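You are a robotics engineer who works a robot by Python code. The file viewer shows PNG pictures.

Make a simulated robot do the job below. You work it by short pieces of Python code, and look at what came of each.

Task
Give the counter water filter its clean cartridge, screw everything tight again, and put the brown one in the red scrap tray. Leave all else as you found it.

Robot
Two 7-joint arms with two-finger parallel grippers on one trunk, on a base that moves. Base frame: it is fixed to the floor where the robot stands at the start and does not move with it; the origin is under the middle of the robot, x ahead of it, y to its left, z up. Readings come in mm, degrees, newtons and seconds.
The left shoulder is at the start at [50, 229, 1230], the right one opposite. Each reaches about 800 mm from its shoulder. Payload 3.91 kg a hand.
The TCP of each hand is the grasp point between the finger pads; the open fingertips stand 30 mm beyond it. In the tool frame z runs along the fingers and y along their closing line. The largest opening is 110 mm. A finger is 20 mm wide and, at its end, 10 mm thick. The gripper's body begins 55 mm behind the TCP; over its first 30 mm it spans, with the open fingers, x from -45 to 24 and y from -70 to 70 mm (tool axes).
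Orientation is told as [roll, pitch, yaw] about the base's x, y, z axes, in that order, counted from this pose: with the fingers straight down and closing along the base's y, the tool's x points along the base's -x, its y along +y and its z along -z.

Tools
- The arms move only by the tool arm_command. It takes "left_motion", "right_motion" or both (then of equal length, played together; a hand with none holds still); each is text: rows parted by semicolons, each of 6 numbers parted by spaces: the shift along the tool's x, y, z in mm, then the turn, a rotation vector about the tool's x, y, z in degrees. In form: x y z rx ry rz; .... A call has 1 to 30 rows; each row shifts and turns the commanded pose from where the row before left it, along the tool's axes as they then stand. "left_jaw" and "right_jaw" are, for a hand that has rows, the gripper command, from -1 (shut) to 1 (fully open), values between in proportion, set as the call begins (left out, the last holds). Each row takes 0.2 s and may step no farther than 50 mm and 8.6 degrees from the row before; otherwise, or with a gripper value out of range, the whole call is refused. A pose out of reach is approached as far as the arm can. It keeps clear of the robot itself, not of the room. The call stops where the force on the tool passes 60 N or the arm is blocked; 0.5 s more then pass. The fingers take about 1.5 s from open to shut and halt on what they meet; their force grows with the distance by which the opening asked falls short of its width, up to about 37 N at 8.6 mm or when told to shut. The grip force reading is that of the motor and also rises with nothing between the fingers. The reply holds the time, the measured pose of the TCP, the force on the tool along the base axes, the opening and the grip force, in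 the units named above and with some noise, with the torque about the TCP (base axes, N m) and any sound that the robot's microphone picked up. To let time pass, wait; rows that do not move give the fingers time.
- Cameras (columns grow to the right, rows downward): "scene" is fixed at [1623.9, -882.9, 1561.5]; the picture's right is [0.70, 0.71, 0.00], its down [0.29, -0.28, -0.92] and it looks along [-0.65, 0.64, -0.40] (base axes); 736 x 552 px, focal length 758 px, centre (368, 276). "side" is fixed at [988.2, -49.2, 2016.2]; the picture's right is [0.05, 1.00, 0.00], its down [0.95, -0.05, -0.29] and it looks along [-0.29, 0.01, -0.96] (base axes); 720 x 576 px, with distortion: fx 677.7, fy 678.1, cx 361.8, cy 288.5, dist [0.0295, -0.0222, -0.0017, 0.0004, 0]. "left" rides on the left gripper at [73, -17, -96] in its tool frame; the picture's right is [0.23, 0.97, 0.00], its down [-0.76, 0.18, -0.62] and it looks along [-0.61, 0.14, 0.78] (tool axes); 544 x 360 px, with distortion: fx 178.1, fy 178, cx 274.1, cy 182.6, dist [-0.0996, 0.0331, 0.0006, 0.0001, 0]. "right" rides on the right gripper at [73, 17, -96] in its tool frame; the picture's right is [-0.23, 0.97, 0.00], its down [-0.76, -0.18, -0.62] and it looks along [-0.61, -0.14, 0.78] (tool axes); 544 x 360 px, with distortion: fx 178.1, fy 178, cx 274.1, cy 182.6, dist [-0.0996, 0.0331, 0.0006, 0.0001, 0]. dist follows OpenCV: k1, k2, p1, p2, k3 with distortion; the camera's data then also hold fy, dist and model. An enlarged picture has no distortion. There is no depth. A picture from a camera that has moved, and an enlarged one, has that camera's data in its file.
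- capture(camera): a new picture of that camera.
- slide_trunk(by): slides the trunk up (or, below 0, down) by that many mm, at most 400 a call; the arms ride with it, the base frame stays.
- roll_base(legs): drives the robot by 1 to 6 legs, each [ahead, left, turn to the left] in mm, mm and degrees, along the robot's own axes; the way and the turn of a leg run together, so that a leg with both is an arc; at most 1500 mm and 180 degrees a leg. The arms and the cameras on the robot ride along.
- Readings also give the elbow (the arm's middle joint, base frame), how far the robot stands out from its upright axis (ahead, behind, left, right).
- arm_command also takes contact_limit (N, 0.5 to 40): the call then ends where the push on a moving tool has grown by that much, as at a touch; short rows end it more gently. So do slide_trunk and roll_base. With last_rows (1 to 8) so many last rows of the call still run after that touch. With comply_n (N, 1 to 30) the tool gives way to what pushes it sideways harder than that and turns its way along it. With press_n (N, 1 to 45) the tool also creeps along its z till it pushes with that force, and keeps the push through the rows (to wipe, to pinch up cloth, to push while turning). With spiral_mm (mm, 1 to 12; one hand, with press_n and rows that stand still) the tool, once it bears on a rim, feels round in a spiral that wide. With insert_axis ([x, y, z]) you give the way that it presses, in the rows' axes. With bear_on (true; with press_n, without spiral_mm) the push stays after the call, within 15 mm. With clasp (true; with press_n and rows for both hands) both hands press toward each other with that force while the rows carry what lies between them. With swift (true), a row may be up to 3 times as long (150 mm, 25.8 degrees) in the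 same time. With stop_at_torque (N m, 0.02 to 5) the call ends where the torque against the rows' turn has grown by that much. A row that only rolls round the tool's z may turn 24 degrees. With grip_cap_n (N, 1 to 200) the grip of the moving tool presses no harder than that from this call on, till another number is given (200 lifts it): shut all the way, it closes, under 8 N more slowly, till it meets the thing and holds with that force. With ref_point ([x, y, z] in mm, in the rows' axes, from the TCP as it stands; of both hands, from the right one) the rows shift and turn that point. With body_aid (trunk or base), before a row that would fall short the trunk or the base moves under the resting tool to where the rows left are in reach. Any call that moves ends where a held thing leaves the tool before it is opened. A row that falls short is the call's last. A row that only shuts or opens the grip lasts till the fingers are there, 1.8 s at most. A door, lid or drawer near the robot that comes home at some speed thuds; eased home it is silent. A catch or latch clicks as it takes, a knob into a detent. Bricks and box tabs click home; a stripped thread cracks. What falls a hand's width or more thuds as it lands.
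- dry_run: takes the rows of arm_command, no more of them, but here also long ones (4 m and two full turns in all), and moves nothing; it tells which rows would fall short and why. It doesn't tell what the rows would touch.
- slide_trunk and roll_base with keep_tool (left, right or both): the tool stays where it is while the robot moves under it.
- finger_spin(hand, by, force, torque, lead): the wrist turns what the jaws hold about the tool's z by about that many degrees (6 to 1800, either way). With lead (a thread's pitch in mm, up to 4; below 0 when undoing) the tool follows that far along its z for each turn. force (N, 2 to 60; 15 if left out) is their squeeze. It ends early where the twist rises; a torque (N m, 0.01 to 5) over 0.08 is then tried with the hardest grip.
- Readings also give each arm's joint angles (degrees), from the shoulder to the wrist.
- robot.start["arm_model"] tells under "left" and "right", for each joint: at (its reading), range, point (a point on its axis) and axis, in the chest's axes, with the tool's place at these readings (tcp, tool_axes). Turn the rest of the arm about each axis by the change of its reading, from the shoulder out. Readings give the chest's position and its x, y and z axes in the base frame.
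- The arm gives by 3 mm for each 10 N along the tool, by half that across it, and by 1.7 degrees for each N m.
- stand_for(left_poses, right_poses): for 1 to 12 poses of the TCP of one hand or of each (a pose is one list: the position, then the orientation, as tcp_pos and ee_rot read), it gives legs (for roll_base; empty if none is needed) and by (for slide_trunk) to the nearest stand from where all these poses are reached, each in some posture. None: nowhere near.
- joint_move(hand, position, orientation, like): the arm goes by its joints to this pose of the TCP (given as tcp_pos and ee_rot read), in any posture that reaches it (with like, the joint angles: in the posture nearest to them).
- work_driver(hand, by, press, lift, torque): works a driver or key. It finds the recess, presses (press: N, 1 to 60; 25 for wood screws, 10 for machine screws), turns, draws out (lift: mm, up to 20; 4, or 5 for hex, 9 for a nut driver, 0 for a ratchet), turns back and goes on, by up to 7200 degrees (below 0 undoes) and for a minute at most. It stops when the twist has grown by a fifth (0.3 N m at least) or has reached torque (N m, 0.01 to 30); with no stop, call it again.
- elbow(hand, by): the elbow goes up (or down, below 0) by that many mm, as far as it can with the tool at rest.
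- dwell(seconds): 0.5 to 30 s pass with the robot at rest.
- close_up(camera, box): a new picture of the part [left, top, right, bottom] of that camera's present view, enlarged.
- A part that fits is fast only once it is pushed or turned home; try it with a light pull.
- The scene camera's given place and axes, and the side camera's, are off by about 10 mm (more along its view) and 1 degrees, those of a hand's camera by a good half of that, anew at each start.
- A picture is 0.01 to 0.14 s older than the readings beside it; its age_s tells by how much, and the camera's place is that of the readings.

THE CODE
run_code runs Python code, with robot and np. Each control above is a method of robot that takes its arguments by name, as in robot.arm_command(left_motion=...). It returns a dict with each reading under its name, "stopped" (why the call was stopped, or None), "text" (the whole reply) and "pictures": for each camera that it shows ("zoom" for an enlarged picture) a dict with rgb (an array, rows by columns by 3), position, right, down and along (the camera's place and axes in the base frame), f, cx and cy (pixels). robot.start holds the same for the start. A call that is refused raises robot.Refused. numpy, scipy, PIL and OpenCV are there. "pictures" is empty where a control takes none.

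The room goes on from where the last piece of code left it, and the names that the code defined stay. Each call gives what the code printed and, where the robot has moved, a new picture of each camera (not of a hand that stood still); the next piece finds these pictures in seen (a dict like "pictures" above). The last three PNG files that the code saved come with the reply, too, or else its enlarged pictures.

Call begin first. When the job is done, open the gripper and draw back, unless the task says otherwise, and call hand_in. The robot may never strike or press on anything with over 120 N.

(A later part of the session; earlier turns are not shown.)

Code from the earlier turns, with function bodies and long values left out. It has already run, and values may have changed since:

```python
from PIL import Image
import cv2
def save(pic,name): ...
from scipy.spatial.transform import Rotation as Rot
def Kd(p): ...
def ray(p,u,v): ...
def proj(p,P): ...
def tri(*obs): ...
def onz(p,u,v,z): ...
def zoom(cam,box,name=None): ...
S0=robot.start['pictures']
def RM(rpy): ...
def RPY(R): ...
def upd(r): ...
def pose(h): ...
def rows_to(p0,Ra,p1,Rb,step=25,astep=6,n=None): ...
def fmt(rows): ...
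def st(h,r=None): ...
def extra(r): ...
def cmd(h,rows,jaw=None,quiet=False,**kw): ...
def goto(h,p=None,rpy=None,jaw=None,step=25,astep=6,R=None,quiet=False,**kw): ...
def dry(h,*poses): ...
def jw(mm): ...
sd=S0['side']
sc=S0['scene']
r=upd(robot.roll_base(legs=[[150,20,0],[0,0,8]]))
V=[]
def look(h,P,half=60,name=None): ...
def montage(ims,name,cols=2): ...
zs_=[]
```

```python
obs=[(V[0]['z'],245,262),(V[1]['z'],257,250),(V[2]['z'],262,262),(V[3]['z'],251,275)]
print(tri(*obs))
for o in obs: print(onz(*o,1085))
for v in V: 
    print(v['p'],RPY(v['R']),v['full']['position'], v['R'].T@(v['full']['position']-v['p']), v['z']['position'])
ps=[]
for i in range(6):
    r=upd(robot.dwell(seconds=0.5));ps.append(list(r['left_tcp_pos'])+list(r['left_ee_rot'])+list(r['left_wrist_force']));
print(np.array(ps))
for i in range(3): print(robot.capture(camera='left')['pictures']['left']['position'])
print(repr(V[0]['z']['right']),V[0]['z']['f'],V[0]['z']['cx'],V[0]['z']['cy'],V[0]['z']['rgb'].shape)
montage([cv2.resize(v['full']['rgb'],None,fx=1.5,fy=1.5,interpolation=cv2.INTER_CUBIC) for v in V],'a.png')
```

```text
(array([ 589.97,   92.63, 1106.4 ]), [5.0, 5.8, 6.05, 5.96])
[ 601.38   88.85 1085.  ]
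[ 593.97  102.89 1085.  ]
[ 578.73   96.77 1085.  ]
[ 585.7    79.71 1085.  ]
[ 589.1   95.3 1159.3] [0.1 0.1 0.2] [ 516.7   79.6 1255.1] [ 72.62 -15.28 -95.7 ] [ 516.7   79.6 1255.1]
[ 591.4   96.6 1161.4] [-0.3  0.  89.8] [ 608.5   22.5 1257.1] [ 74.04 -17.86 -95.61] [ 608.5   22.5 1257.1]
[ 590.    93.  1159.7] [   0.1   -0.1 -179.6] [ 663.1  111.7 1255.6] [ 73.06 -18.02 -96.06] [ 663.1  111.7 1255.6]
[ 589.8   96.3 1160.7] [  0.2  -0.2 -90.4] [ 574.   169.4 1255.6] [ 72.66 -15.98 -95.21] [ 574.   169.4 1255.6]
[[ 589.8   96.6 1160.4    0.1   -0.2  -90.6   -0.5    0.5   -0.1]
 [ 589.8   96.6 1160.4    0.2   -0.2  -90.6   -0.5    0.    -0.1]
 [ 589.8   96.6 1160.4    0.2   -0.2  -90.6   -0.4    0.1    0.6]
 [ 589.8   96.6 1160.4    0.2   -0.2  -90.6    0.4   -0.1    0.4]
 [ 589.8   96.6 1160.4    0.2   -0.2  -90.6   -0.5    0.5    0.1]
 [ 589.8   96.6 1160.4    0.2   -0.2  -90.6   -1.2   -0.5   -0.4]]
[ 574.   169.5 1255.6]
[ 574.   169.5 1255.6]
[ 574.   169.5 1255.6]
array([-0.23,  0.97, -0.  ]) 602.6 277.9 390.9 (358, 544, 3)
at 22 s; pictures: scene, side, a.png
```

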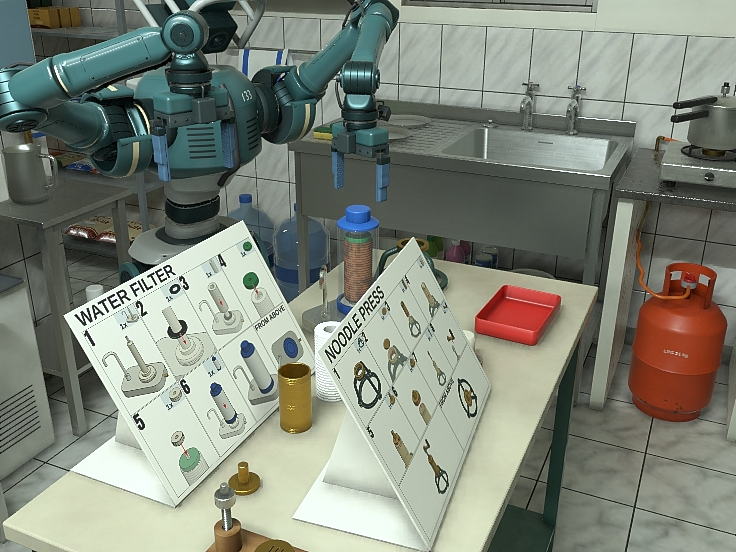

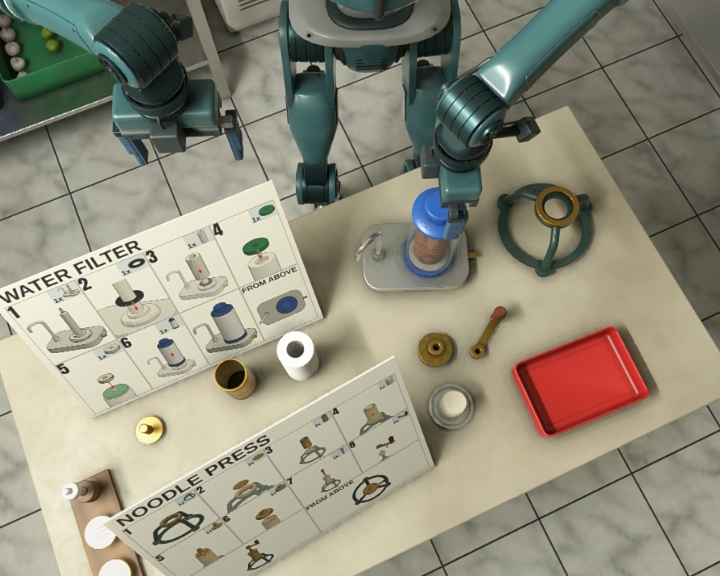

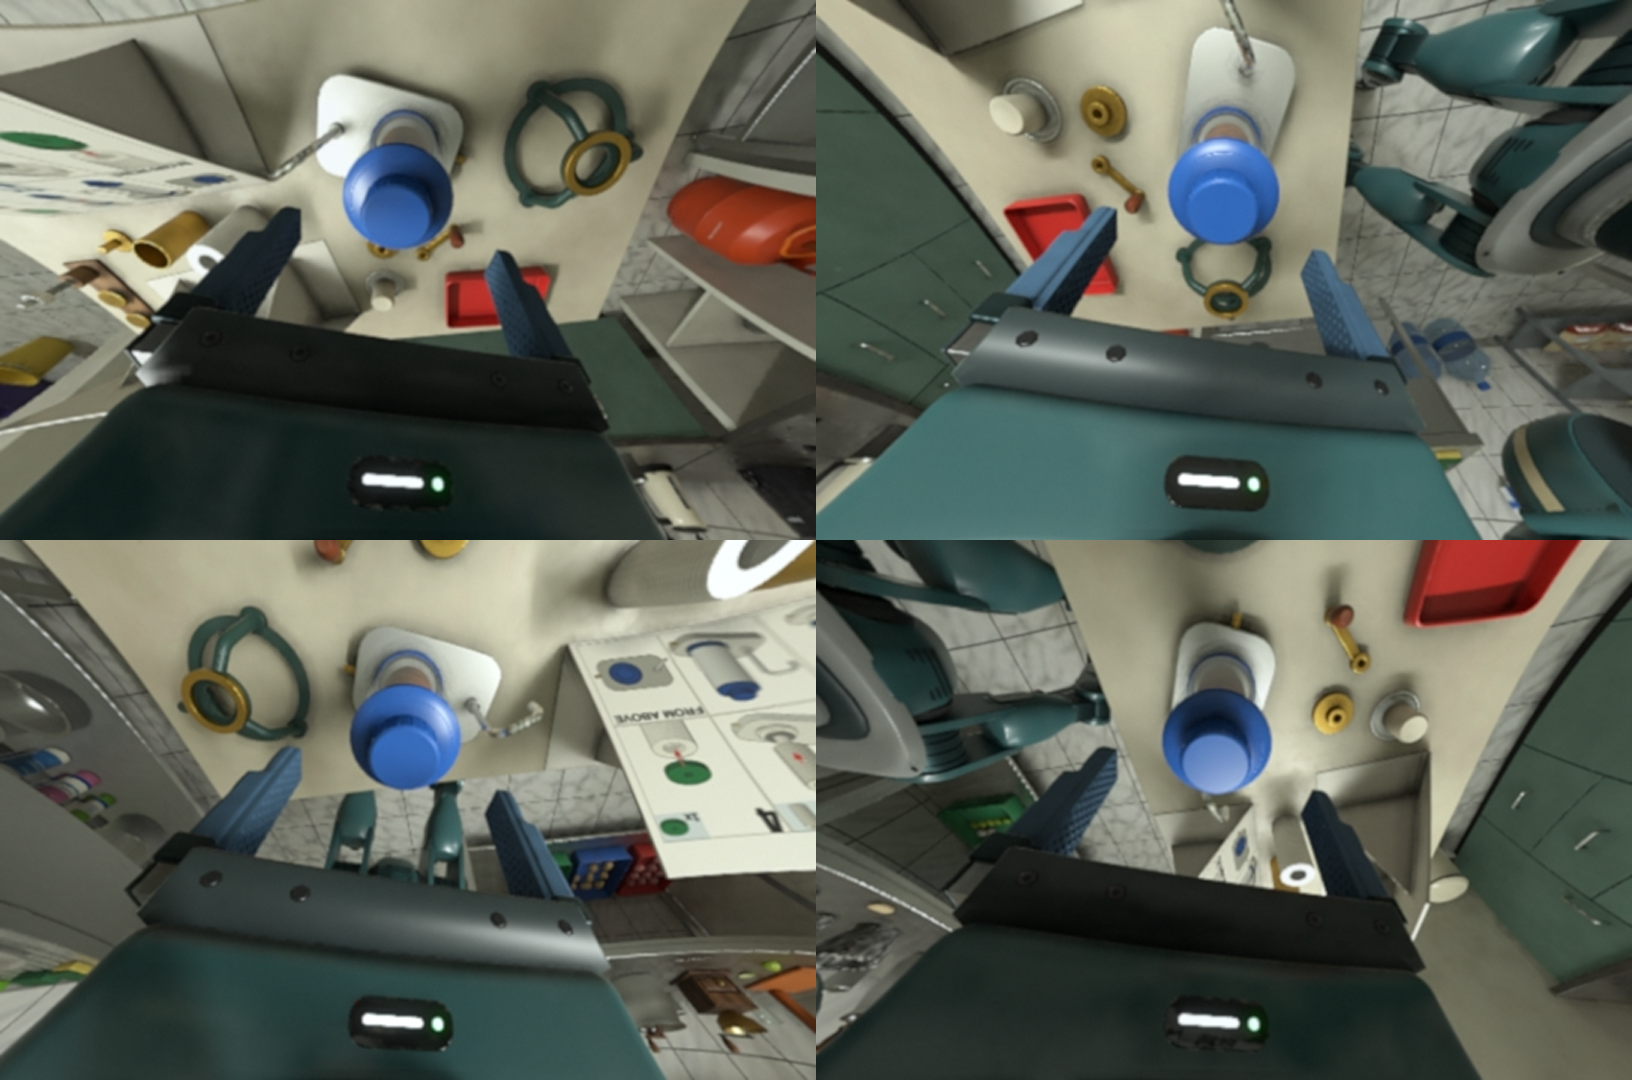

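```python
from scipy.optimize import least_squares, minimize
from scipy.ndimage import map_coordinates, gaussian_filter
def settle(t=0.5): return upd(robot.dwell(seconds=t))
def go(h,p=None,rpy=None,fine=True,**kw):
    kw.setdefault('quiet',True)
    p0,Ra=pose(h)
    p=p0 if p is None else np.array(p,float); R=kw.pop('R',None)
    if R is None: R=Ra if rpy is None else RM(rpy)
    r=goto(h,p,R=R,**kw)
    if r['stopped']: print('STOPPED',r['stopped']); return r
    if 'short' in r['text']: extra(r)
    settle()
    p1,R1=pose(h)
    e=np.linalg.norm(p1-p);ea=np.linalg.norm(Rot.from_matrix(R1.T@R).as_rotvec(degrees=True))
    if fine and (0.3<e or ea>0.2) and e<6:
        goto(h,p,R=R,quiet=True);settle()
    st(h);return r
# first rough bundle adjustment from hand-picked points
def corr(p,c):
    q=dict(p);R=np.array([p['right'],p['down'],p['along']],float).T
    q['position']=np.array(p['position'])+R@c[:3]
    R2=R@Rot.from_rotvec(c[3:],degrees=True).as_matrix()
    q['right'],q['down'],q['along']=R2.T
    return q
def F(i,u,v): 
    return (V[i]['full'],(u-816*(i%2)+.5)/1.5-.5,(v-540*(i//2)+.5)/1.5-.5)
def Z(i,u,v): return (V[i]['z'],u-544*(i%2),v-358*(i//2))
OB={'knob':[Z(0,245,262),Z(1,801,250),Z(2,262,620),Z(3,795,633)],
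'bcap':[Z(0,213,337),F(1,1099,114),F(3,1336,718),Z(3,1079,526)],
'crank':[Z(0,305,347),F(1,1100,163),F(3,1361,662)],
'cknob':[Z(0,386,324),Z(1,591,240),F(3,1345,614)],
'dough':[F(0,384,298),F(1,1008,117),F(3,1415,728)],
'ring':[F(0,596,162),F(1,1227,300),F(2,215,701)],
'clean':[F(0,207,259),F(3,1298,875)],
'nozzle':[Z(0,404,128),Z(2,121,410)]}
names=list(OB);X0=np.array([tri(*OB[n])[0] for n in names])
def res(x):
    c=x[:6];X=x[6:].reshape(-1,3);out=[]
    for n,P in zip(names,X):
        for p,u,v in OB[n]:
            out+=list((proj(corr(p,c),P)[0]-[u,v])*(178/p['f'])*(2 if p['f']>200 else 1))
    return np.r_[out,c[:3]/4*.7,c[3:]/.5*.7]
s=least_squares(res,np.r_[np.zeros(6),X0.ravel()],loss='soft_l1')
print(s.x[:6],np.std(s.fun))
for n,P in zip(names,s.x[6:].reshape(-1,3)): print(n,P)
CAL={'left':s.x[:6].copy(),'right':np.zeros(6)}
PT=dict(zip(names,s.x[6:].reshape(-1,3)))
```

```text
[ 6.62  1.07  1.06  0.26 -0.27 -0.22] 0.7738725370796936
knob [ 590.02   92.61 1106.57]
bcap [741.8   91.89 917.19]
crank [752.45 158.74 890.5 ]
cknob [695.95 195.42 931.96]
dough [835.37 110.42 934.67]
ring [542.9  295.91 965.71]
clean [ 758.27 -128.31  990.52]
nozzle [590.04 171.83 907.36]
at 22 s; pictures: none, as the robot has not moved
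```

```python
def zat(h,P,mm=35,fp=None,minhalf=30):
    if fp is None: fp=robot.capture(camera=h)['pictures'][h]
    c=CAL.get(h,np.zeros(6))
    q=corr(fp,c)
    d=(np.array(P)-q['position'])@np.array(q['along'])
    if d<30: return None
    u,v=proj(q,P)[0]
    H,W=fp['rgb'].shape[:2]
    if not(15<u<W-15 and 15<v<H-15): return None
    half=min(max(minhalf,mm*fp['f']/d*1.2),H/2);w=half*W/H
    l=int(np.clip(u-w,0,W-2*w));t=int(np.clip(v-half,0,H-2*half))
    return zoom(h,[l,t,int(l+2*w),int(t+2*half)])
D=[]
FE={'knob':30,'bcap':30,'crank':20,'dough':25,'ring':40,'clean':35}
def collect(h):
    fp=robot.capture(camera=h)['pictures'][h];p,R=pose(h)
    for n,mm in FE.items():
        z=zat(h,PT[n],mm,fp)
        if z is not None: D.append(dict(h=h,n=n,z=z,p=p,R=R))
for p,rpy in [([590,95,1160],[0,0,270]),([690,120,1180],[0,0,225]),([690,120,1180],[0,0,135]),([690,120,1170],[0,0,60]),([680,130,1160],[0,0,-20]),([590,93,1160],[0,0,0]),([600,200,1230],[0,0,20])]:
    go('left',p,rpy,astep=8,fine=False);collect('left')
go('left',[560,300,1230],[0,0,0],fine=False)
print(len(D))
def crop(z,P,h,s=120):
    u,v=proj(corr(z,CAL[h]),P)[0]
    im=cv2.copyMakeBorder(z['rgb'],400,400,400,400,0)
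    u=int(u)+400;v=int(v)+400
    return im[v-s:v+s,u-s:u+s].copy()
ims=[]
for i,d in enumerate(D):
    im=crop(d['z'],PT[d['n']],d['h'],140);cv2.putText(im,'%d %s'%(i,d['n']),(3,18),0,.6,(255,255,0),2);ims.append(cv2.resize(im,(200,200)))
montage(ims,'a.png',7)
```

```text
left pos [590.5, 93.2, 1158.8] rot [-0.2, 0.2, -90.1] F [-0.2, 0.0, 0.3] M [0.03, -0.04, 0.02] open 110.0 grip 0.1 J [135.3, 15.2, -129.8, 92.1, -44.3, 70.9, 142.5] stop None
left pos [689.1, 121.2, 1182.0] rot [0.1, -0.2, -134.8] F [0.0, -0.3, 0.4] M [0.02, 0.0, -0.03] open 110.0 grip 0.1 J [121.9, 13.3, -121.7, 63.4, -51.8, 85.6, 85.0] stop None
left pos [690.4, 120.2, 1178.4] rot [-0.2, -0.1, 135.1] F [-0.5, 0.7, 0.0] M [0.01, -0.01, 0.01] open 110.0 grip 0.1 J [115.8, 15.6, -110.1, 63.0, -62.5, 90.8, -1.6] stop None
left pos [691.5, 120.8, 1169.8] rot [-0.3, -0.1, 60.2] F [-0.2, -0.4, 0.5] M [0.0, -0.03, 0.0] open 110.0 grip 0.0 J [111.5, 17.1, -102.9, 64.1, -69.1, 93.2, -74.5] stop None
left pos [677.7, 130.0, 1161.0] rot [0.0, 0.1, -20.2] F [-0.3, 0.1, 0.5] M [-0.03, 0.0, 0.0] open 110.0 grip 0.0 J [108.3, 20.9, -98.0, 69.7, -73.5, 94.7, -151.8] stop None
left pos [593.5, 94.1, 1159.4] rot [0.0, 0.4, -0.2] F [0.2, 0.0, 0.4] M [0.0, 0.01, 0.02] open 110.0 grip 0.0 J [111.5, 24.7, -97.2, 91.3, -70.3, 91.7, -114.6] stop None
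left pos [596.4, 200.1, 1230.2] rot [-0.1, 0.0, 20.4] F [-0.3, -0.4, 0.6] M [-0.02, 0.03, 0.01] open 110.0 grip 0.0 J [120.9, 38.1, -98.6, 90.6, -65.6, 100.2, -106.7] stop None
left pos [560.1, 298.6, 1229.7] rot [-0.1, 0.0, -0.3] F [-0.8, -0.4, 0.6] M [0.01, 0.02, -0.01] open 110.0 grip 0.1 J [121.7, 55.6, -96.8, 99.2, -68.9, 105.9, -134.7] stop None
37
at 40 s; pictures: scene, left, side, a.png
```

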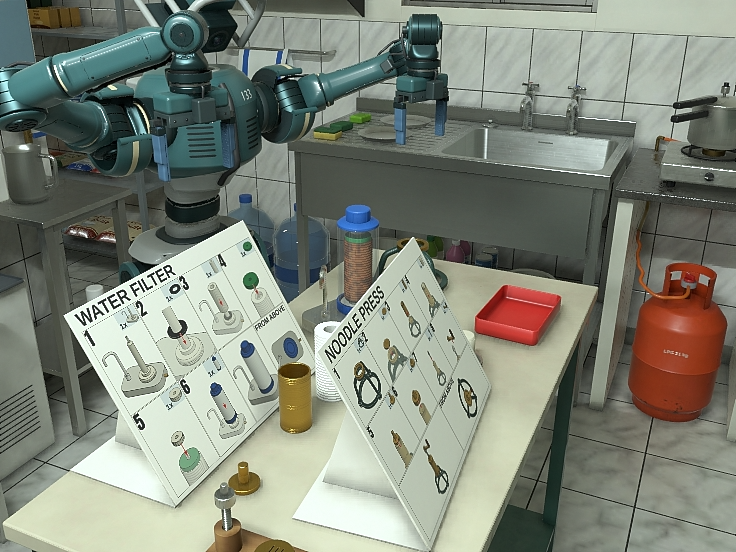

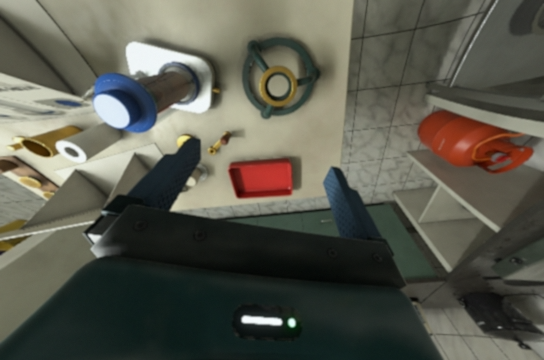

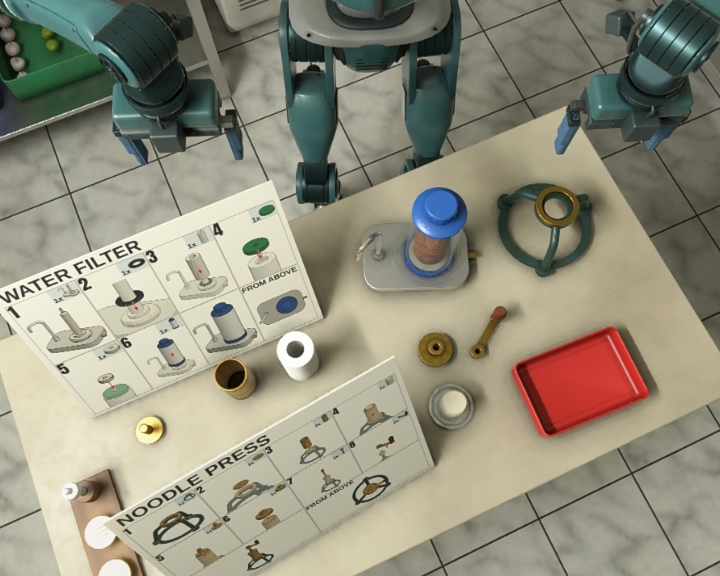

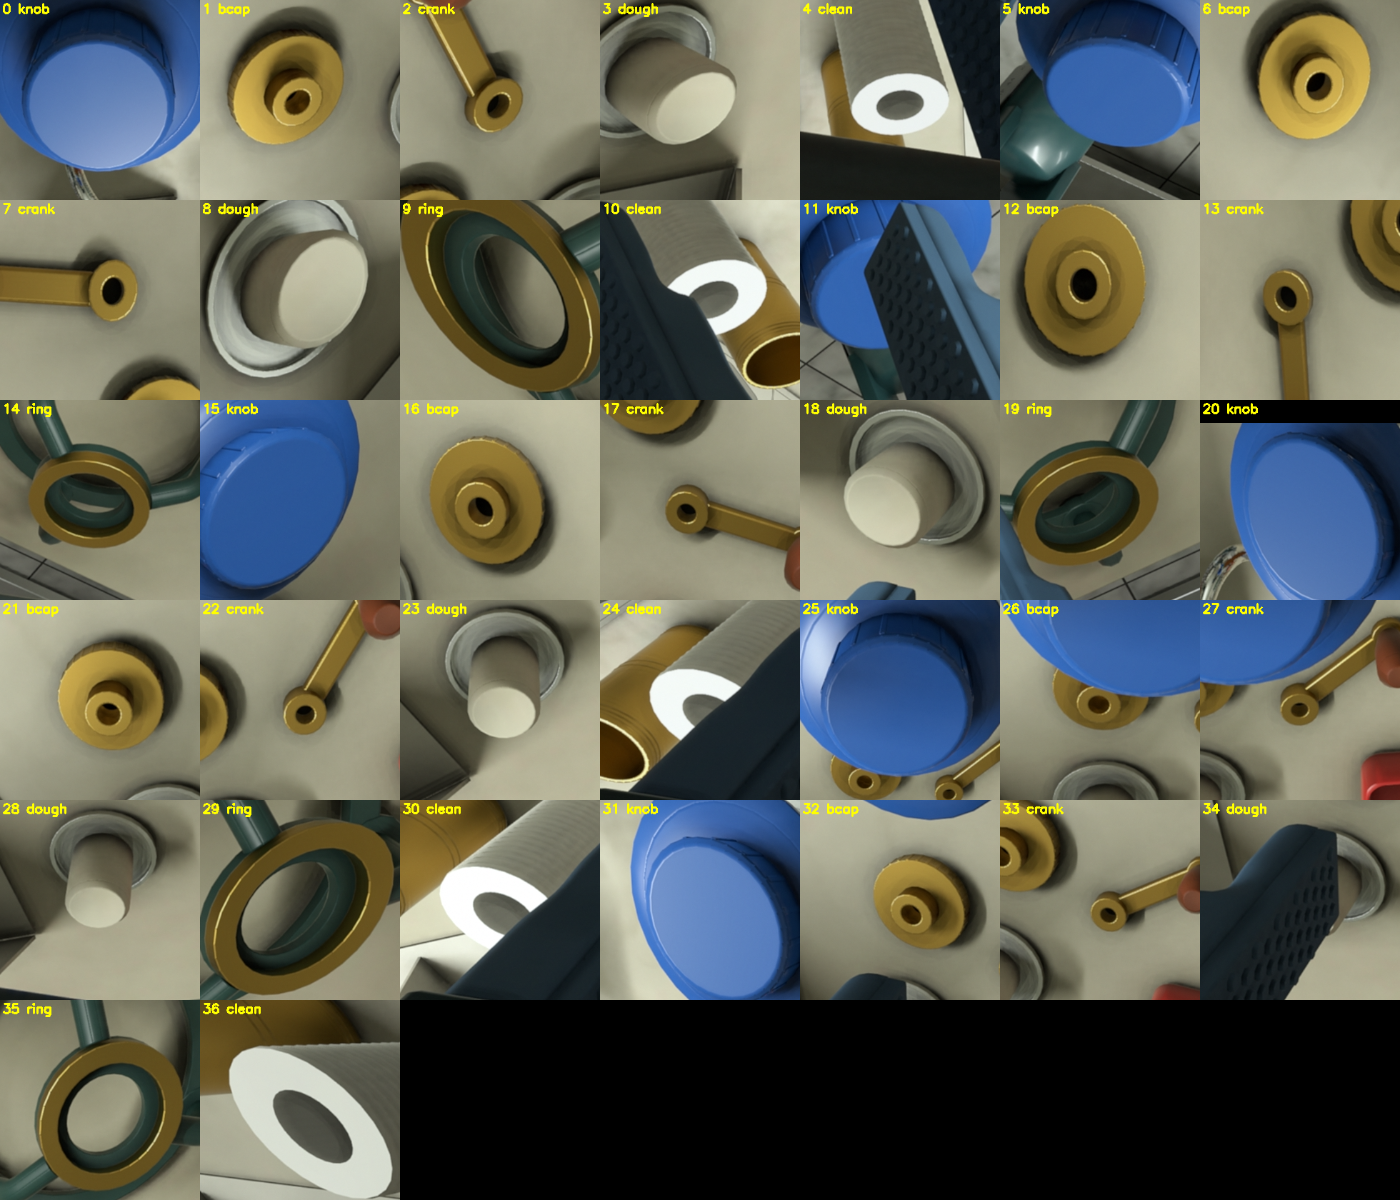

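```python
picks={1:(97,101),6:(119,84),12:(83,84),16:(81,111),21:(108,113),26:(99,103),32:(111,114),
2:(97,105),7:(113,90),13:(86,97),17:(86,111),22:(104,113),27:(99,109),33:(108,115),
3:(95,108),8:(122,87),18:(82,110),23:(103,112),28:(97,106),14:(89,100),19:(87,108),29:(103,109),35:(111,116),
4:(100,104),10:(116,97),36:(113,126),0:(98,106),5:(118,98),25:(99,114),31:(116,118),20:(117,113),15:(70,115)}
def addpicks(picks):
    for i,(a,b) in picks.items():
        d=D[i];u,v=proj(corr(d['z'],CAL[d['h']]),PT[d['n']])[0]
        d['uv']=(int(u)+(a-100)*1.4,int(v)+(b-100)*1.4)
addpicks(picks)
def bundle():
    ns=list(FE);ds=[d for d in D if 'uv' in d]
    def res(x):
        c={'left':x[:6],'right':x[6:12]};X=dict(zip(ns,x[12:].reshape(-1,3)));out=[]
        for d in ds:
            out+=list((proj(corr(d['z'],c[d['h']]),X[d['n']])[0]-d['uv'])*(1000/d['z']['f'])/3)
        return np.r_[out,x[:3]/4,x[3:6]/.5,x[6:9]/4,x[9:12]/.5]
    s=least_squares(res,np.r_[CAL['left'],CAL['right'],np.array([PT[n] for n in ns]).ravel()],loss='soft_l1')
    sig=np.sqrt(np.diag(np.linalg.inv(s.jac.T@s.jac)))
    CAL['left']=s.x[:6].copy();CAL['right']=s.x[6:12].copy()
    print(CAL,'rms',np.std(s.fun),sig[:12])
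    for n,P,sg in zip(ns,s.x[12:].reshape(-1,3),sig[12:].reshape(-1,3)): PT[n]=P.copy();print(n,P,sg)
bundle()
n0=len(D)
for p,rpy in [([590,0,1200],[0,0,0]),([590,60,1170],[0,0,0]),([680,-40,1190],[0,0,-70]),([700,-110,1190],[0,0,-160]),([660,0,1190],[0,0,-240]),([720,-128,1190],[0,0,-120]),([720,-128,1190],[0,0,-10])]:
    r=go('right',p,rpy,astep=8,fine=False)
    if r['stopped']:break
    collect('right')
go('right',[560,-200,1230],[0,0,0],fine=False)
ims=[]
for i,d in enumerate(D):
    if i<n0: continue
    im=crop(d['z'],PT[d['n']],d['h'],140);cv2.putText(im,'%d %s'%(i,d['n']),(3,18),0,.6,(255,255,0),2);ims.append(cv2.resize(im,(200,200)))
montage(ims,'a.png',7)
```

```text
{'left': array([ 5.77, -2.29, -4.01,  0.54,  0.06, -0.26]), 'right': array([-0., -0.,  0., -0., -0., -0.])} rms 2.015680816386184 [0.76 3.68 4.66 0.19 0.15 0.15 4.   4.   4.   0.5  0.5  0.5 ]
knob [ 589.72   91.48 1096.49] [0.63 0.46 5.92]
bcap [757.56  91.59 882.79] [1.11 0.65 6.64]
crank [764.94 164.17 864.27] [1.18 0.68 6.79]
dough [858.6  110.51 907.24] [1.44 0.83 6.57]
ring [538.68 309.88 948.3 ] [0.96 1.53 6.56]
clean [ 772.93 -141.92  974.18] [1.91 2.93 6.7 ]
right pos [588.7, -1.4, 1198.6] rot [-0.2, 0.1, 0.0] F [0.5, -0.3, 0.4] M [-0.02, 0.01, -0.01] open 110.1 grip 0.0 J [115.2, 14.4, -95.2, 82.3, -65.9, 94.8, -112.2] stop None
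right pos [589.4, 61.4, 1168.4] rot [-0.2, 0.1, 0.0] F [-0.8, 0.6, -0.4] M [-0.02, -0.01, -0.03] open 110.1 grip 0.0 J [112.4, 4.0, -96.7, 75.3, -67.1, 91.3, -109.8] stop None
right pos [678.8, -40.3, 1190.9] rot [0.1, 0.1, -69.8] F [-0.9, -0.7, -0.1] M [0.0, 0.02, 0.03] open 110.1 grip 0.1 J [115.0, 11.2, -105.5, 61.7, -63.6, 92.8, -62.3] stop None
right pos [701.9, -109.2, 1190.2] rot [0.0, -0.1, -160.2] F [-0.2, 0.2, -0.2] M [0.03, 0.02, 0.0] open 110.1 grip 0.1 J [119.3, 15.4, -117.2, 59.0, -56.5, 90.0, 17.0] stop None
right pos [661.5, -1.5, 1190.8] rot [-0.1, 0.2, 120.2] F [0.8, -0.2, 0.3] M [-0.01, -0.01, 0.02] open 110.1 grip 0.0 J [126.1, 1.8, -125.4, 62.1, -42.5, 82.9, 105.2] stop None
right pos [718.9, -128.1, 1188.8] rot [-0.1, 0.0, -120.0] F [1.2, -0.1, 0.0] M [0.01, 0.03, 0.01] open 110.1 grip 0.1 J [115.4, 16.0, -112.7, 53.6, -61.5, 93.0, -26.5] stop None
right pos [718.8, -128.5, 1190.5] rot [-0.2, -0.3, -10.2] F [-0.9, 0.9, 0.4] M [-0.01, 0.0, -0.02] open 110.1 grip 0.0 J [111.1, 17.4, -102.3, 53.9, -70.7, 97.1, -134.3] stop None
right pos [560.6, -198.6, 1229.2] rot [0.5, 0.0, 0.4] F [0.3, 0.1, -0.7] M [0.02, -0.01, 0.0] open 110.1 grip 0.2 J [123.5, 47.3, -99.6, 100.2, -64.6, 100.6, -126.8] stop None
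at 64 s; pictures: scene, right, side, a.png
```

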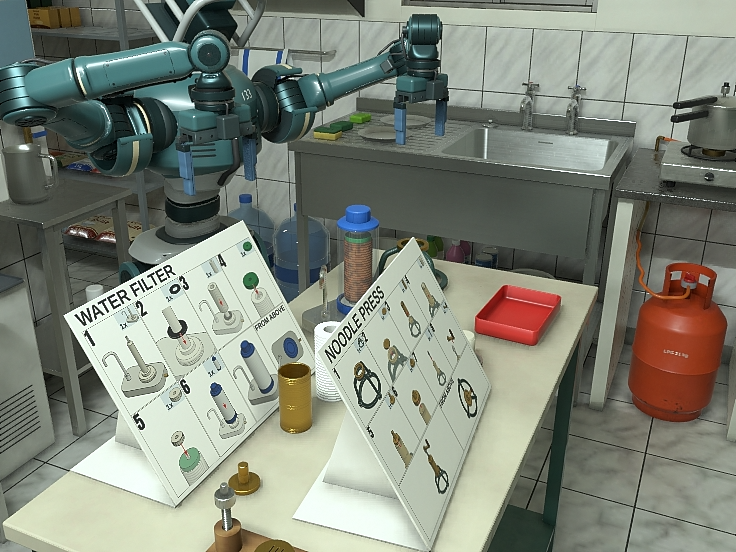

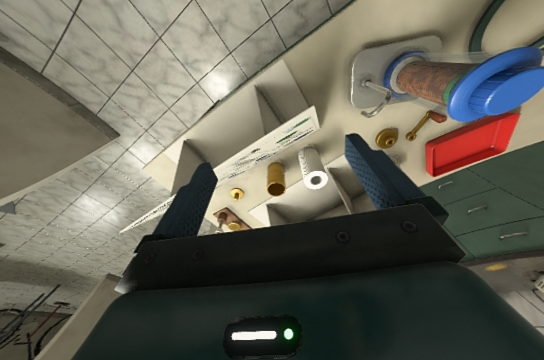

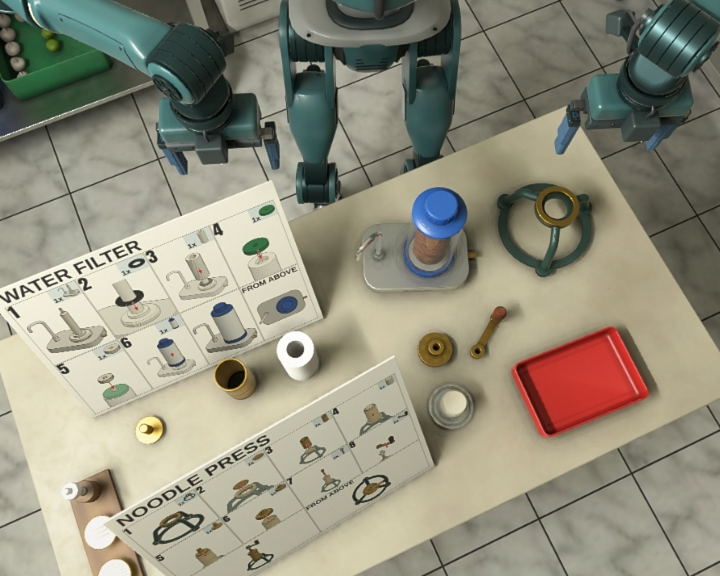

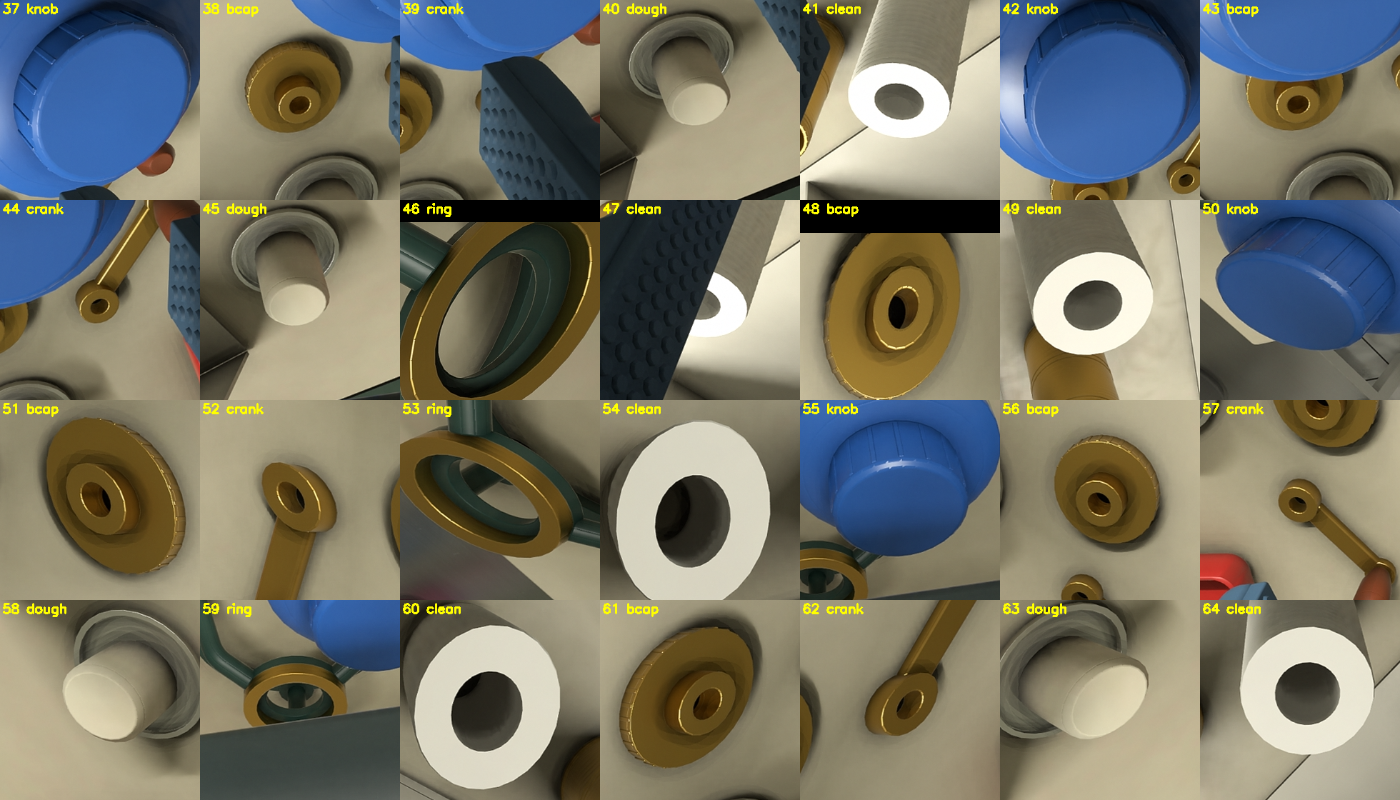

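```python
addpicks({37:(111,99),38:(99,104),40:(97,102),41:(99,101),42:(111,104),43:(98,104),44:(99,106),45:(96,104),48:(100,111),49:(93,105),50:(90,101),51:(96,99),52:(90,96),53:(80,100),54:(93,121),55:(99,111),56:(99,104),57:(98,105),58:(99,106),59:(95,105),60:(87,111),61:(108,104),62:(110,105),63:(109,102),64:(107,93)})
bundle()
for i,d in enumerate(D):
    if 'uv' in d:
        e=(proj(corr(d['z'],CAL[d['h']]),PT[d['n']])[0]-d['uv'])*1000/d['z']['f']
        print(i,d['h'],d['n'],e,int(d['z']['f']),d['p'],RPY(d['R']).round(0))
```

```text
{'left': array([ 7.06, -1.8 , -5.3 ,  0.33, -0.25,  0.  ]), 'right': array([-2.96, -0.65,  0.84,  0.  ,  0.53, -0.23])} rms 1.762231838101215 [0.77 2.24 2.8  0.14 0.13 0.11 0.78 2.23 2.71 0.13 0.12 0.11]
knob [ 589.64   92.39 1098.27] [0.45 0.4  3.5 ]
bcap [756.2   91.06 888.17] [0.53 0.46 3.7 ]
crank [763.49 163.08 872.08] [0.62 0.6  3.74]
dough [854.65 109.84 915.01] [1.2  0.71 4.05]
ring [540.35 309.76 952.76] [0.8  1.33 3.87]
clean [ 767.02 -137.77  981.76] [0.5  0.59 3.63]
0 left knob [ 1.05 -5.81] 793 [ 590.5   93.2 1158.8] [ -0.   0. -90.]
1 left bcap [ 2.94 -1.57] 969 [ 590.5   93.2 1158.8] [ -0.   0. -90.]
2 left crank [ 4.4  -1.64] 924 [ 590.5   93.2 1158.8] [ -0.   0. -90.]
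3 left dough [ 5.84 -3.82] 951 [ 590.5   93.2 1158.8] [ -0.   0. -90.]
4 left clean [ 2.89 -0.52] 1017 [ 590.5   93.2 1158.8] [ -0.   0. -90.]
5 left knob [-8.99 -4.95] 1026 [ 689.1  121.2 1182. ] [   0.   -0. -135.]
6 left bcap [-6.21  3.09] 964 [ 689.1  121.2 1182. ] [   0.   -0. -135.]
7 left crank [-6.39  2.89] 927 [ 689.1  121.2 1182. ] [   0.   -0. -135.]
8 left dough [-5.64  4.02] 913 [ 689.1  121.2 1182. ] [   0.   -0. -135.]
10 left clean [-10.22   2.28] 1005 [ 689.1  121.2 1182. ] [   0.   -0. -135.]
12 left bcap [ 1.15 -4.8 ] 933 [ 690.4  120.2 1178.4] [ -0.  -0. 135.]
13 left crank [-0.1  -3.59] 934 [ 690.4  120.2 1178.4] [ -0.  -0. 135.]
14 left ring [0.01 3.61] 1038 [ 690.4  120.2 1178.4] [ -0.  -0. 135.]
15 left knob [13.67  0.9 ] 606 [ 691.5  120.8 1169.8] [-0. -0. 60.]
16 left bcap [ 2.72 -1.07] 954 [ 691.5  120.8 1169.8] [-0. -0. 60.]
17 left crank [3.25 2.6 ] 1002 [ 691.5  120.8 1169.8] [-0. -0. 60.]
18 left dough [ 3.36 -0.17] 964 [ 691.5  120.8 1169.8] [-0. -0. 60.]
19 left ring [0.72 5.74] 992 [ 691.5  120.8 1169.8] [-0. -0. 60.]
20 left knob [-6.64 39.59] 497 [ 677.7  130.  1161. ] [  0.   0. -20.]
21 left bcap [-0.26  1.42] 1020 [ 677.7  130.  1161. ] [  0.   0. -20.]
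22 left crank [0.38 3.28] 1015 [ 677.7  130.  1161. ] [  0.   0. -20.]
23 left dough [0.07 2.82] 1053 [ 677.7  130.  1161. ] [  0.   0. -20.]
25 left knob [  1.26 -20.16] 768 [ 593.5   94.1 1159.4] [ 0.  0. -0.]
26 left bcap [-0.03 -3.12] 1044 [ 593.5   94.1 1159.4] [ 0.  0. -0.]
27 left crank [ 0.72 -3.46] 1049 [ 593.5   94.1 1159.4] [ 0.  0. -0.]
28 left dough [-0.  -1.7] 1044 [ 593.5   94.1 1159.4] [ 0.  0. -0.]
29 left ring [-3.84 -3.21] 900 [ 593.5   94.1 1159.4] [ 0.  0. -0.]
31 left knob [1.14 5.88] 771 [ 596.4  200.1 1230.2] [-0.  0. 20.]
32 left bcap [-1.56 -0.67] 967 [ 596.4  200.1 1230.2] [-0.  0. 20.]
33 left crank [-1.58 -0.13] 1002 [ 596.4  200.1 1230.2] [-0.  0. 20.]
35 left ring [-0.21  1.9 ] 957 [ 596.4  200.1 1230.2] [-0.  0. 20.]
36 left clean [-1.68 -1.96] 939 [ 596.4  200.1 1230.2] [-0.  0. 20.]
37 right knob [-1.11  8.51] 842 [ 588.7   -1.4 1198.6] [-0.  0.  0.]
38 right bcap [1.17 0.76] 1020 [ 588.7   -1.4 1198.6] [-0.  0.  0.]
40 right dough [3.61 4.29] 1027 [ 588.7   -1.4 1198.6] [-0.  0.  0.]
41 right clean [-0.23  0.23] 1036 [ 588.7   -1.4 1198.6] [-0.  0.  0.]
42 right knob [-1.7   0.39] 829 [ 589.4   61.4 1168.4] [-0.  0.  0.]
43 right bcap [0.77 1.1 ] 1038 [ 589.4   61.4 1168.4] [-0.  0.  0.]
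44 right crank [1.27 1.9 ] 1020 [ 589.4   61.4 1168.4] [-0.  0.  0.]
45 right dough [2.93 2.93] 1038 [ 589.4   61.4 1168.4] [-0.  0.  0.]
48 right bcap [  5.54 -13.57] 918 [ 678.8  -40.3 1190.9] [  0.   0. -70.]
49 right clean [ 0.62 -4.32] 1033 [ 678.8  -40.3 1190.9] [  0.   0. -70.]
50 right knob [-0.12  3.64] 948 [ 701.9 -109.2 1190.2] [   0.   -0. -160.]
51 right bcap [-0.6   0.55] 924 [ 701.9 -109.2 1190.2] [   0.   -0. -160.]
52 right crank [0.09 1.38] 945 [ 701.9 -109.2 1190.2] [   0.   -0. -160.]
53 right ring [ 1.   -2.52] 981 [ 701.9 -109.2 1190.2] [   0.   -0. -160.]
54 right clean [-0.11 -0.4 ] 923 [ 701.9 -109.2 1190.2] [   0.   -0. -160.]
55 right knob [ 4.08 -3.5 ] 1040 [ 661.5   -1.5 1190.8] [ -0.   0. 120.]
56 right bcap [ 0.53 -2.14] 980 [ 661.5   -1.5 1190.8] [ -0.   0. 120.]
57 right crank [-1.22 -0.53] 1007 [ 661.5   -1.5 1190.8] [ -0.   0. 120.]
58 right dough [-0.3  -3.58] 955 [ 661.5   -1.5 1190.8] [ -0.   0. 120.]
59 right ring [0.55 1.78] 1038 [ 661.5   -1.5 1190.8] [ -0.   0. 120.]
60 right clean [ 0.98 -4.21] 949 [ 718.9 -128.1 1188.8] [  -0.    0. -120.]
61 right bcap [-4.39 -0.62] 925 [ 718.8 -128.5 1190.5] [ -0.  -0. -10.]
62 right crank [-2.79 -0.12] 947 [ 718.8 -128.5 1190.5] [ -0.  -0. -10.]
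63 right dough [-4.77  1.23] 947 [ 718.8 -128.5 1190.5] [ -0.  -0. -10.]
64 right clean [-1.54 -0.16] 1024 [ 718.8 -128.5 1190.5] [ -0.  -0. -10.]
at 64 s; pictures: none, as the robot has not moved
```

```python
def down(h,dist,lim=3,step=2,jaw=None,**kw):
    n=int(np.ceil(abs(dist)/step));R=pose(h)[1]
    v=R.T@np.array([0,0,-dist/n])
    r=cmd(h,[list(v)+[0,0,0]]*n,jaw,contact_limit=lim,**kw);return r
def rel(h,d,step=20,jaw=None,**kw):
    d=np.array(d,float);n=max(1,int(np.ceil(np.linalg.norm(d)/step)));R=pose(h)[1]
    return cmd(h,[list(R.T@d/n)+[0,0,0]]*n,jaw,**kw)
def jaw(h,j,n=1,**kw): return cmd(h,[[0]*6]*n,j,**kw)
go('left',[590,92.4,1180],[0,0,0],jaw=-1)
go('left',[590,92.4,1148])
r=down('left',36,lim=3,step=1.5)
settle();st('left')
zoom('scene',[310,160,410,260],'a.png');zat('left',[590,92,1098],40) ;
```

```text
left pos [591.1, 92.2, 1180.6] rot [0.3, -0.1, 0.1] F [-0.1, -0.8, 0.2] M [-0.01, 0.02, -0.01] open 0.3 grip 27.0 J [114.5, 24.0, -97.4, 90.0, -67.8, 93.2, -114.6] stop None
left pos [589.5, 93.0, 1147.4] rot [0.3, 0.0, 0.2] F [0.9, 0.6, -0.5] M [0.0, -0.07, -0.01] open 0.3 grip 26.2 J [111.6, 25.0, -98.8, 93.2, -70.6, 89.9, -113.1] stop None
left pos [589.1, 93.5, 1132.1] rot [0.3, 0.0, 0.2] F [0.5, 0.2, 0.3] M [-0.01, -0.01, -0.02] open 0.3 grip 26.3 J [110.2, 25.1, -99.4, 94.1, -72.0, 88.5, -112.6] stop stopped in row 13 (left hand): the force on the tool changed by as much as was asked; the commanded pose now lies on the row's line, as far along as the tool got
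  >> left joints allow a turn about the tool's z of: [60.0, -310.0] | stops so far: 1 | stopped in row 13 (left hand): the force on the tool changed by as much as was asked; the commanded pose now lies on the row's line, as far along as the tool got
left pos [589.4, 93.6, 1132.2] rot [0.3, 0.0, 0.2] F [0.0, -0.1, 0.1] M [0.0, 0.01, 0.01] open 0.3 grip 27.2 J [110.2, 25.1, -99.4, 94.0, -72.0, 88.5, -112.7] stop None
at 73 s; pictures: scene, left, side, a.png
```

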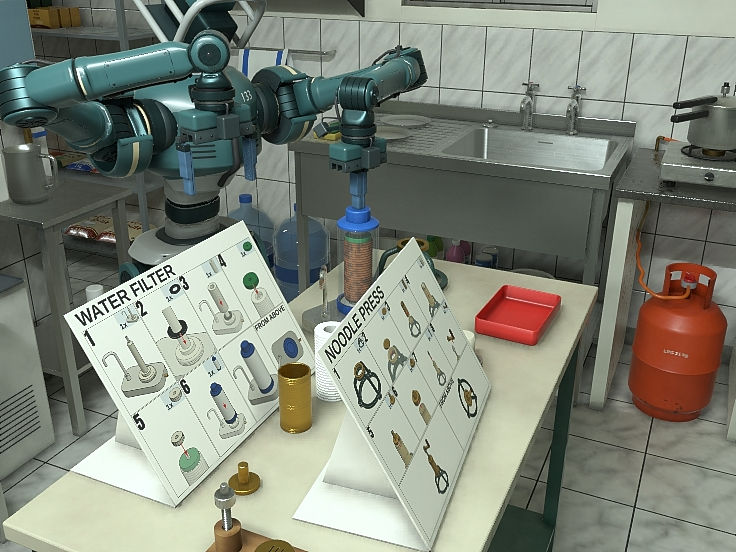

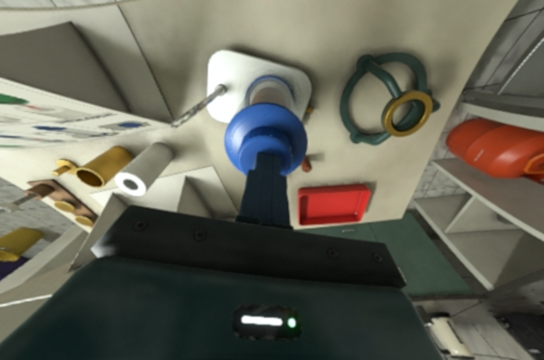

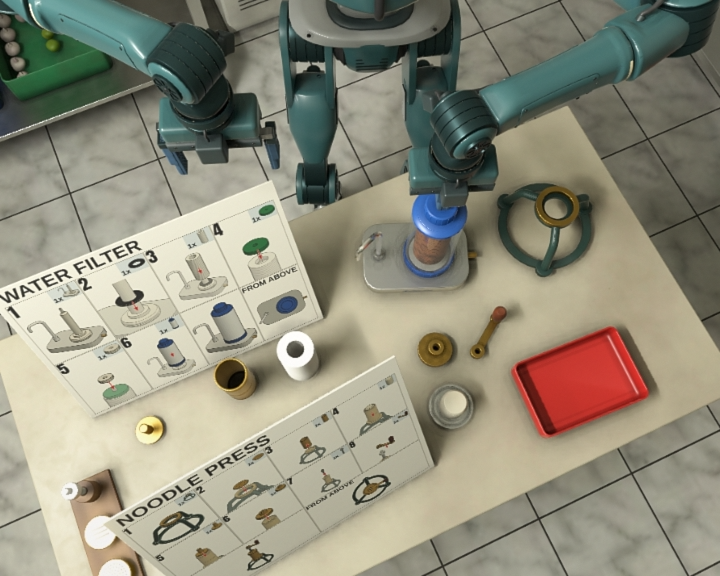

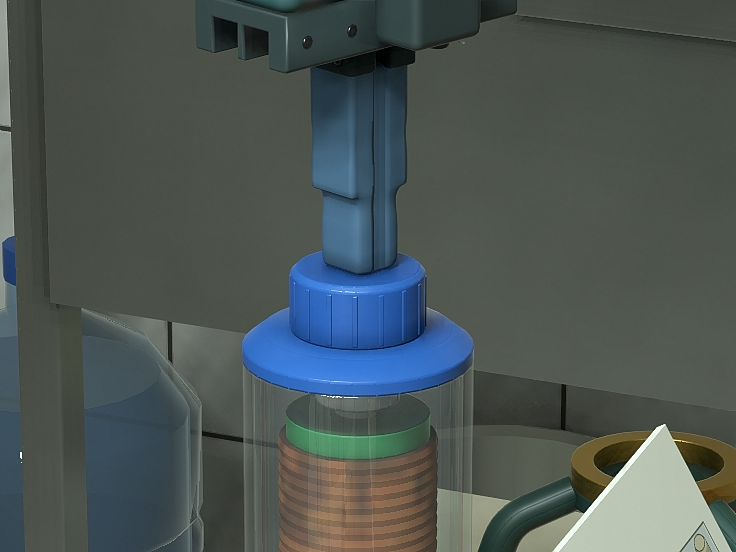

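```python
rel('left',[0,0,40],quiet=True);settle()
go('left',[670,270,1172],[0,0,0],fine=False)
go('left',[670,270,1020],[0,0,90],fine=False)
fp=robot.capture(camera='left')['pictures']['left']
z=zoom('left',[100,0,440,225],'a.png')
```

```text
left pos [671.3, 271.3, 1171.6] rot [0.0, 0.0, -0.3] F [-0.2, -0.9, 0.1] M [0.0, -0.01, 0.02] open 0.3 grip 26.5 J [110.3, 39.5, -98.8, 75.6, -75.8, 98.1, -144.4] stop None
left pos [669.1, 269.4, 1020.3] rot [0.5, 0.0, 89.9] F [-0.2, 0.7, -0.1] M [-0.02, -0.02, 0.05] open 0.3 grip 26.5 J [100.4, 40.8, -109.7, 81.1, -79.7, 79.0, -52.4] stop None
at 81 s; pictures: scene, left, side, a.png
```

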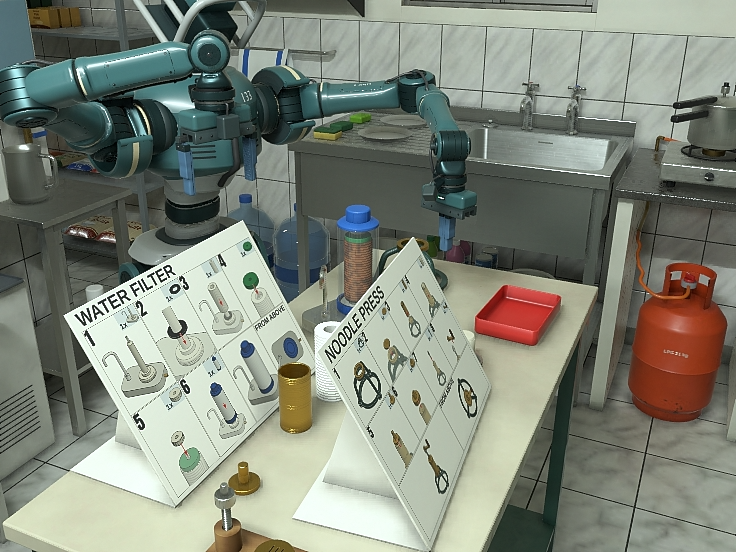

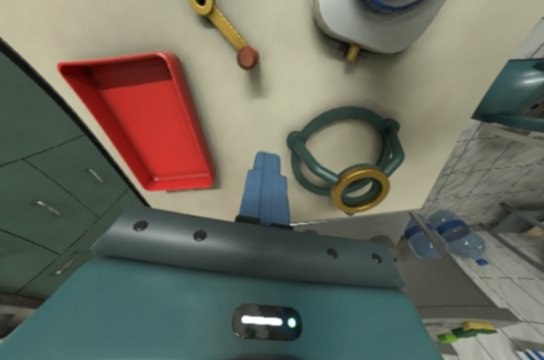

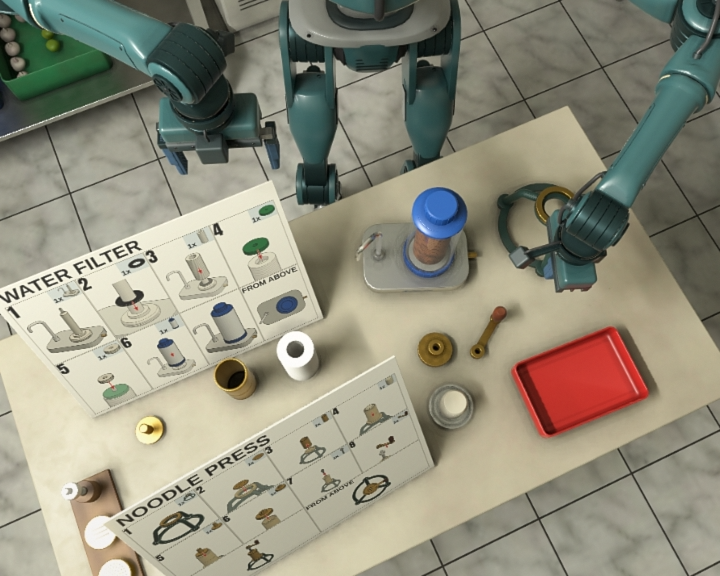

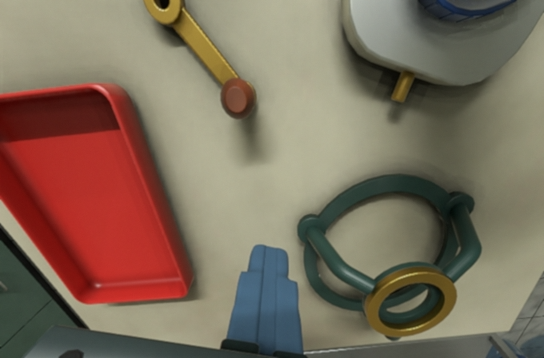

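```python
go('left',[688,280,1020],fine=False)
go('left',[688,280,915])
r=down('left',45,lim=3,step=1.5)
settle();st('left')
fp=robot.capture(camera='left')['pictures']['left']
zc=zoom('left',[222,125,312,185],'a.png'); pc,Rc=pose('left')
rel('left',[0,0,130],quiet=True);settle();st('left')
```

```text
left pos [688.2, 280.7, 1018.6] rot [0.5, 0.0, 89.8] F [1.5, 0.6, -0.5] M [0.03, -0.01, -0.02] open 0.3 grip 26.6 J [99.2, 39.1, -109.2, 74.9, -79.1, 79.5, -56.7] stop None
left pos [688.1, 281.1, 914.3] rot [0.5, 0.0, 89.8] F [0.8, 0.3, -0.2] M [0.01, 0.03, 0.04] open 0.3 grip 26.4 J [88.4, 36.1, -112.0, 69.8, -82.6, 68.4, -57.7] stop None
left pos [688.3, 279.7, 889.0] rot [0.5, 0.0, 89.9] F [0.0, -0.7, 0.5] M [-0.02, -0.01, -0.03] open 0.3 grip 26.1 J [85.5, 34.9, -112.1, 67.4, -83.3, 66.1, -58.5] stop stopped in row 20 (left hand): the force on the tool changed by as much as was asked; the commanded pose now lies on the row's line, as far along as the tool got
  >> left joints allow a turn about the tool's z of: [110.0, -230.0] | stops so far: 1 | stopped in row 20 (left hand): the force on the tool changed by as much as was asked; the commanded pose now lies on the row's line, as far along as the tool got
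left pos [688.3, 279.7, 889.0] rot [0.5, 0.0, 89.9] F [-0.9, 0.5, 0.5] M [-0.01, -0.03, -0.02] open 0.3 grip 26.3 J [85.5, 34.9, -112.1, 67.4, -83.3, 66.1, -58.5] stop None
left pos [688.2, 280.1, 1019.5] rot [0.5, 0.1, 89.9] F [-0.2, -0.3, 1.0] M [0.0, -0.02, -0.01] open 0.3 grip 26.5 J [98.3, 39.3, -107.8, 74.8, -80.0, 80.0, -56.6] stop None
at 92 s; pictures: scene, left, side, a.png
```

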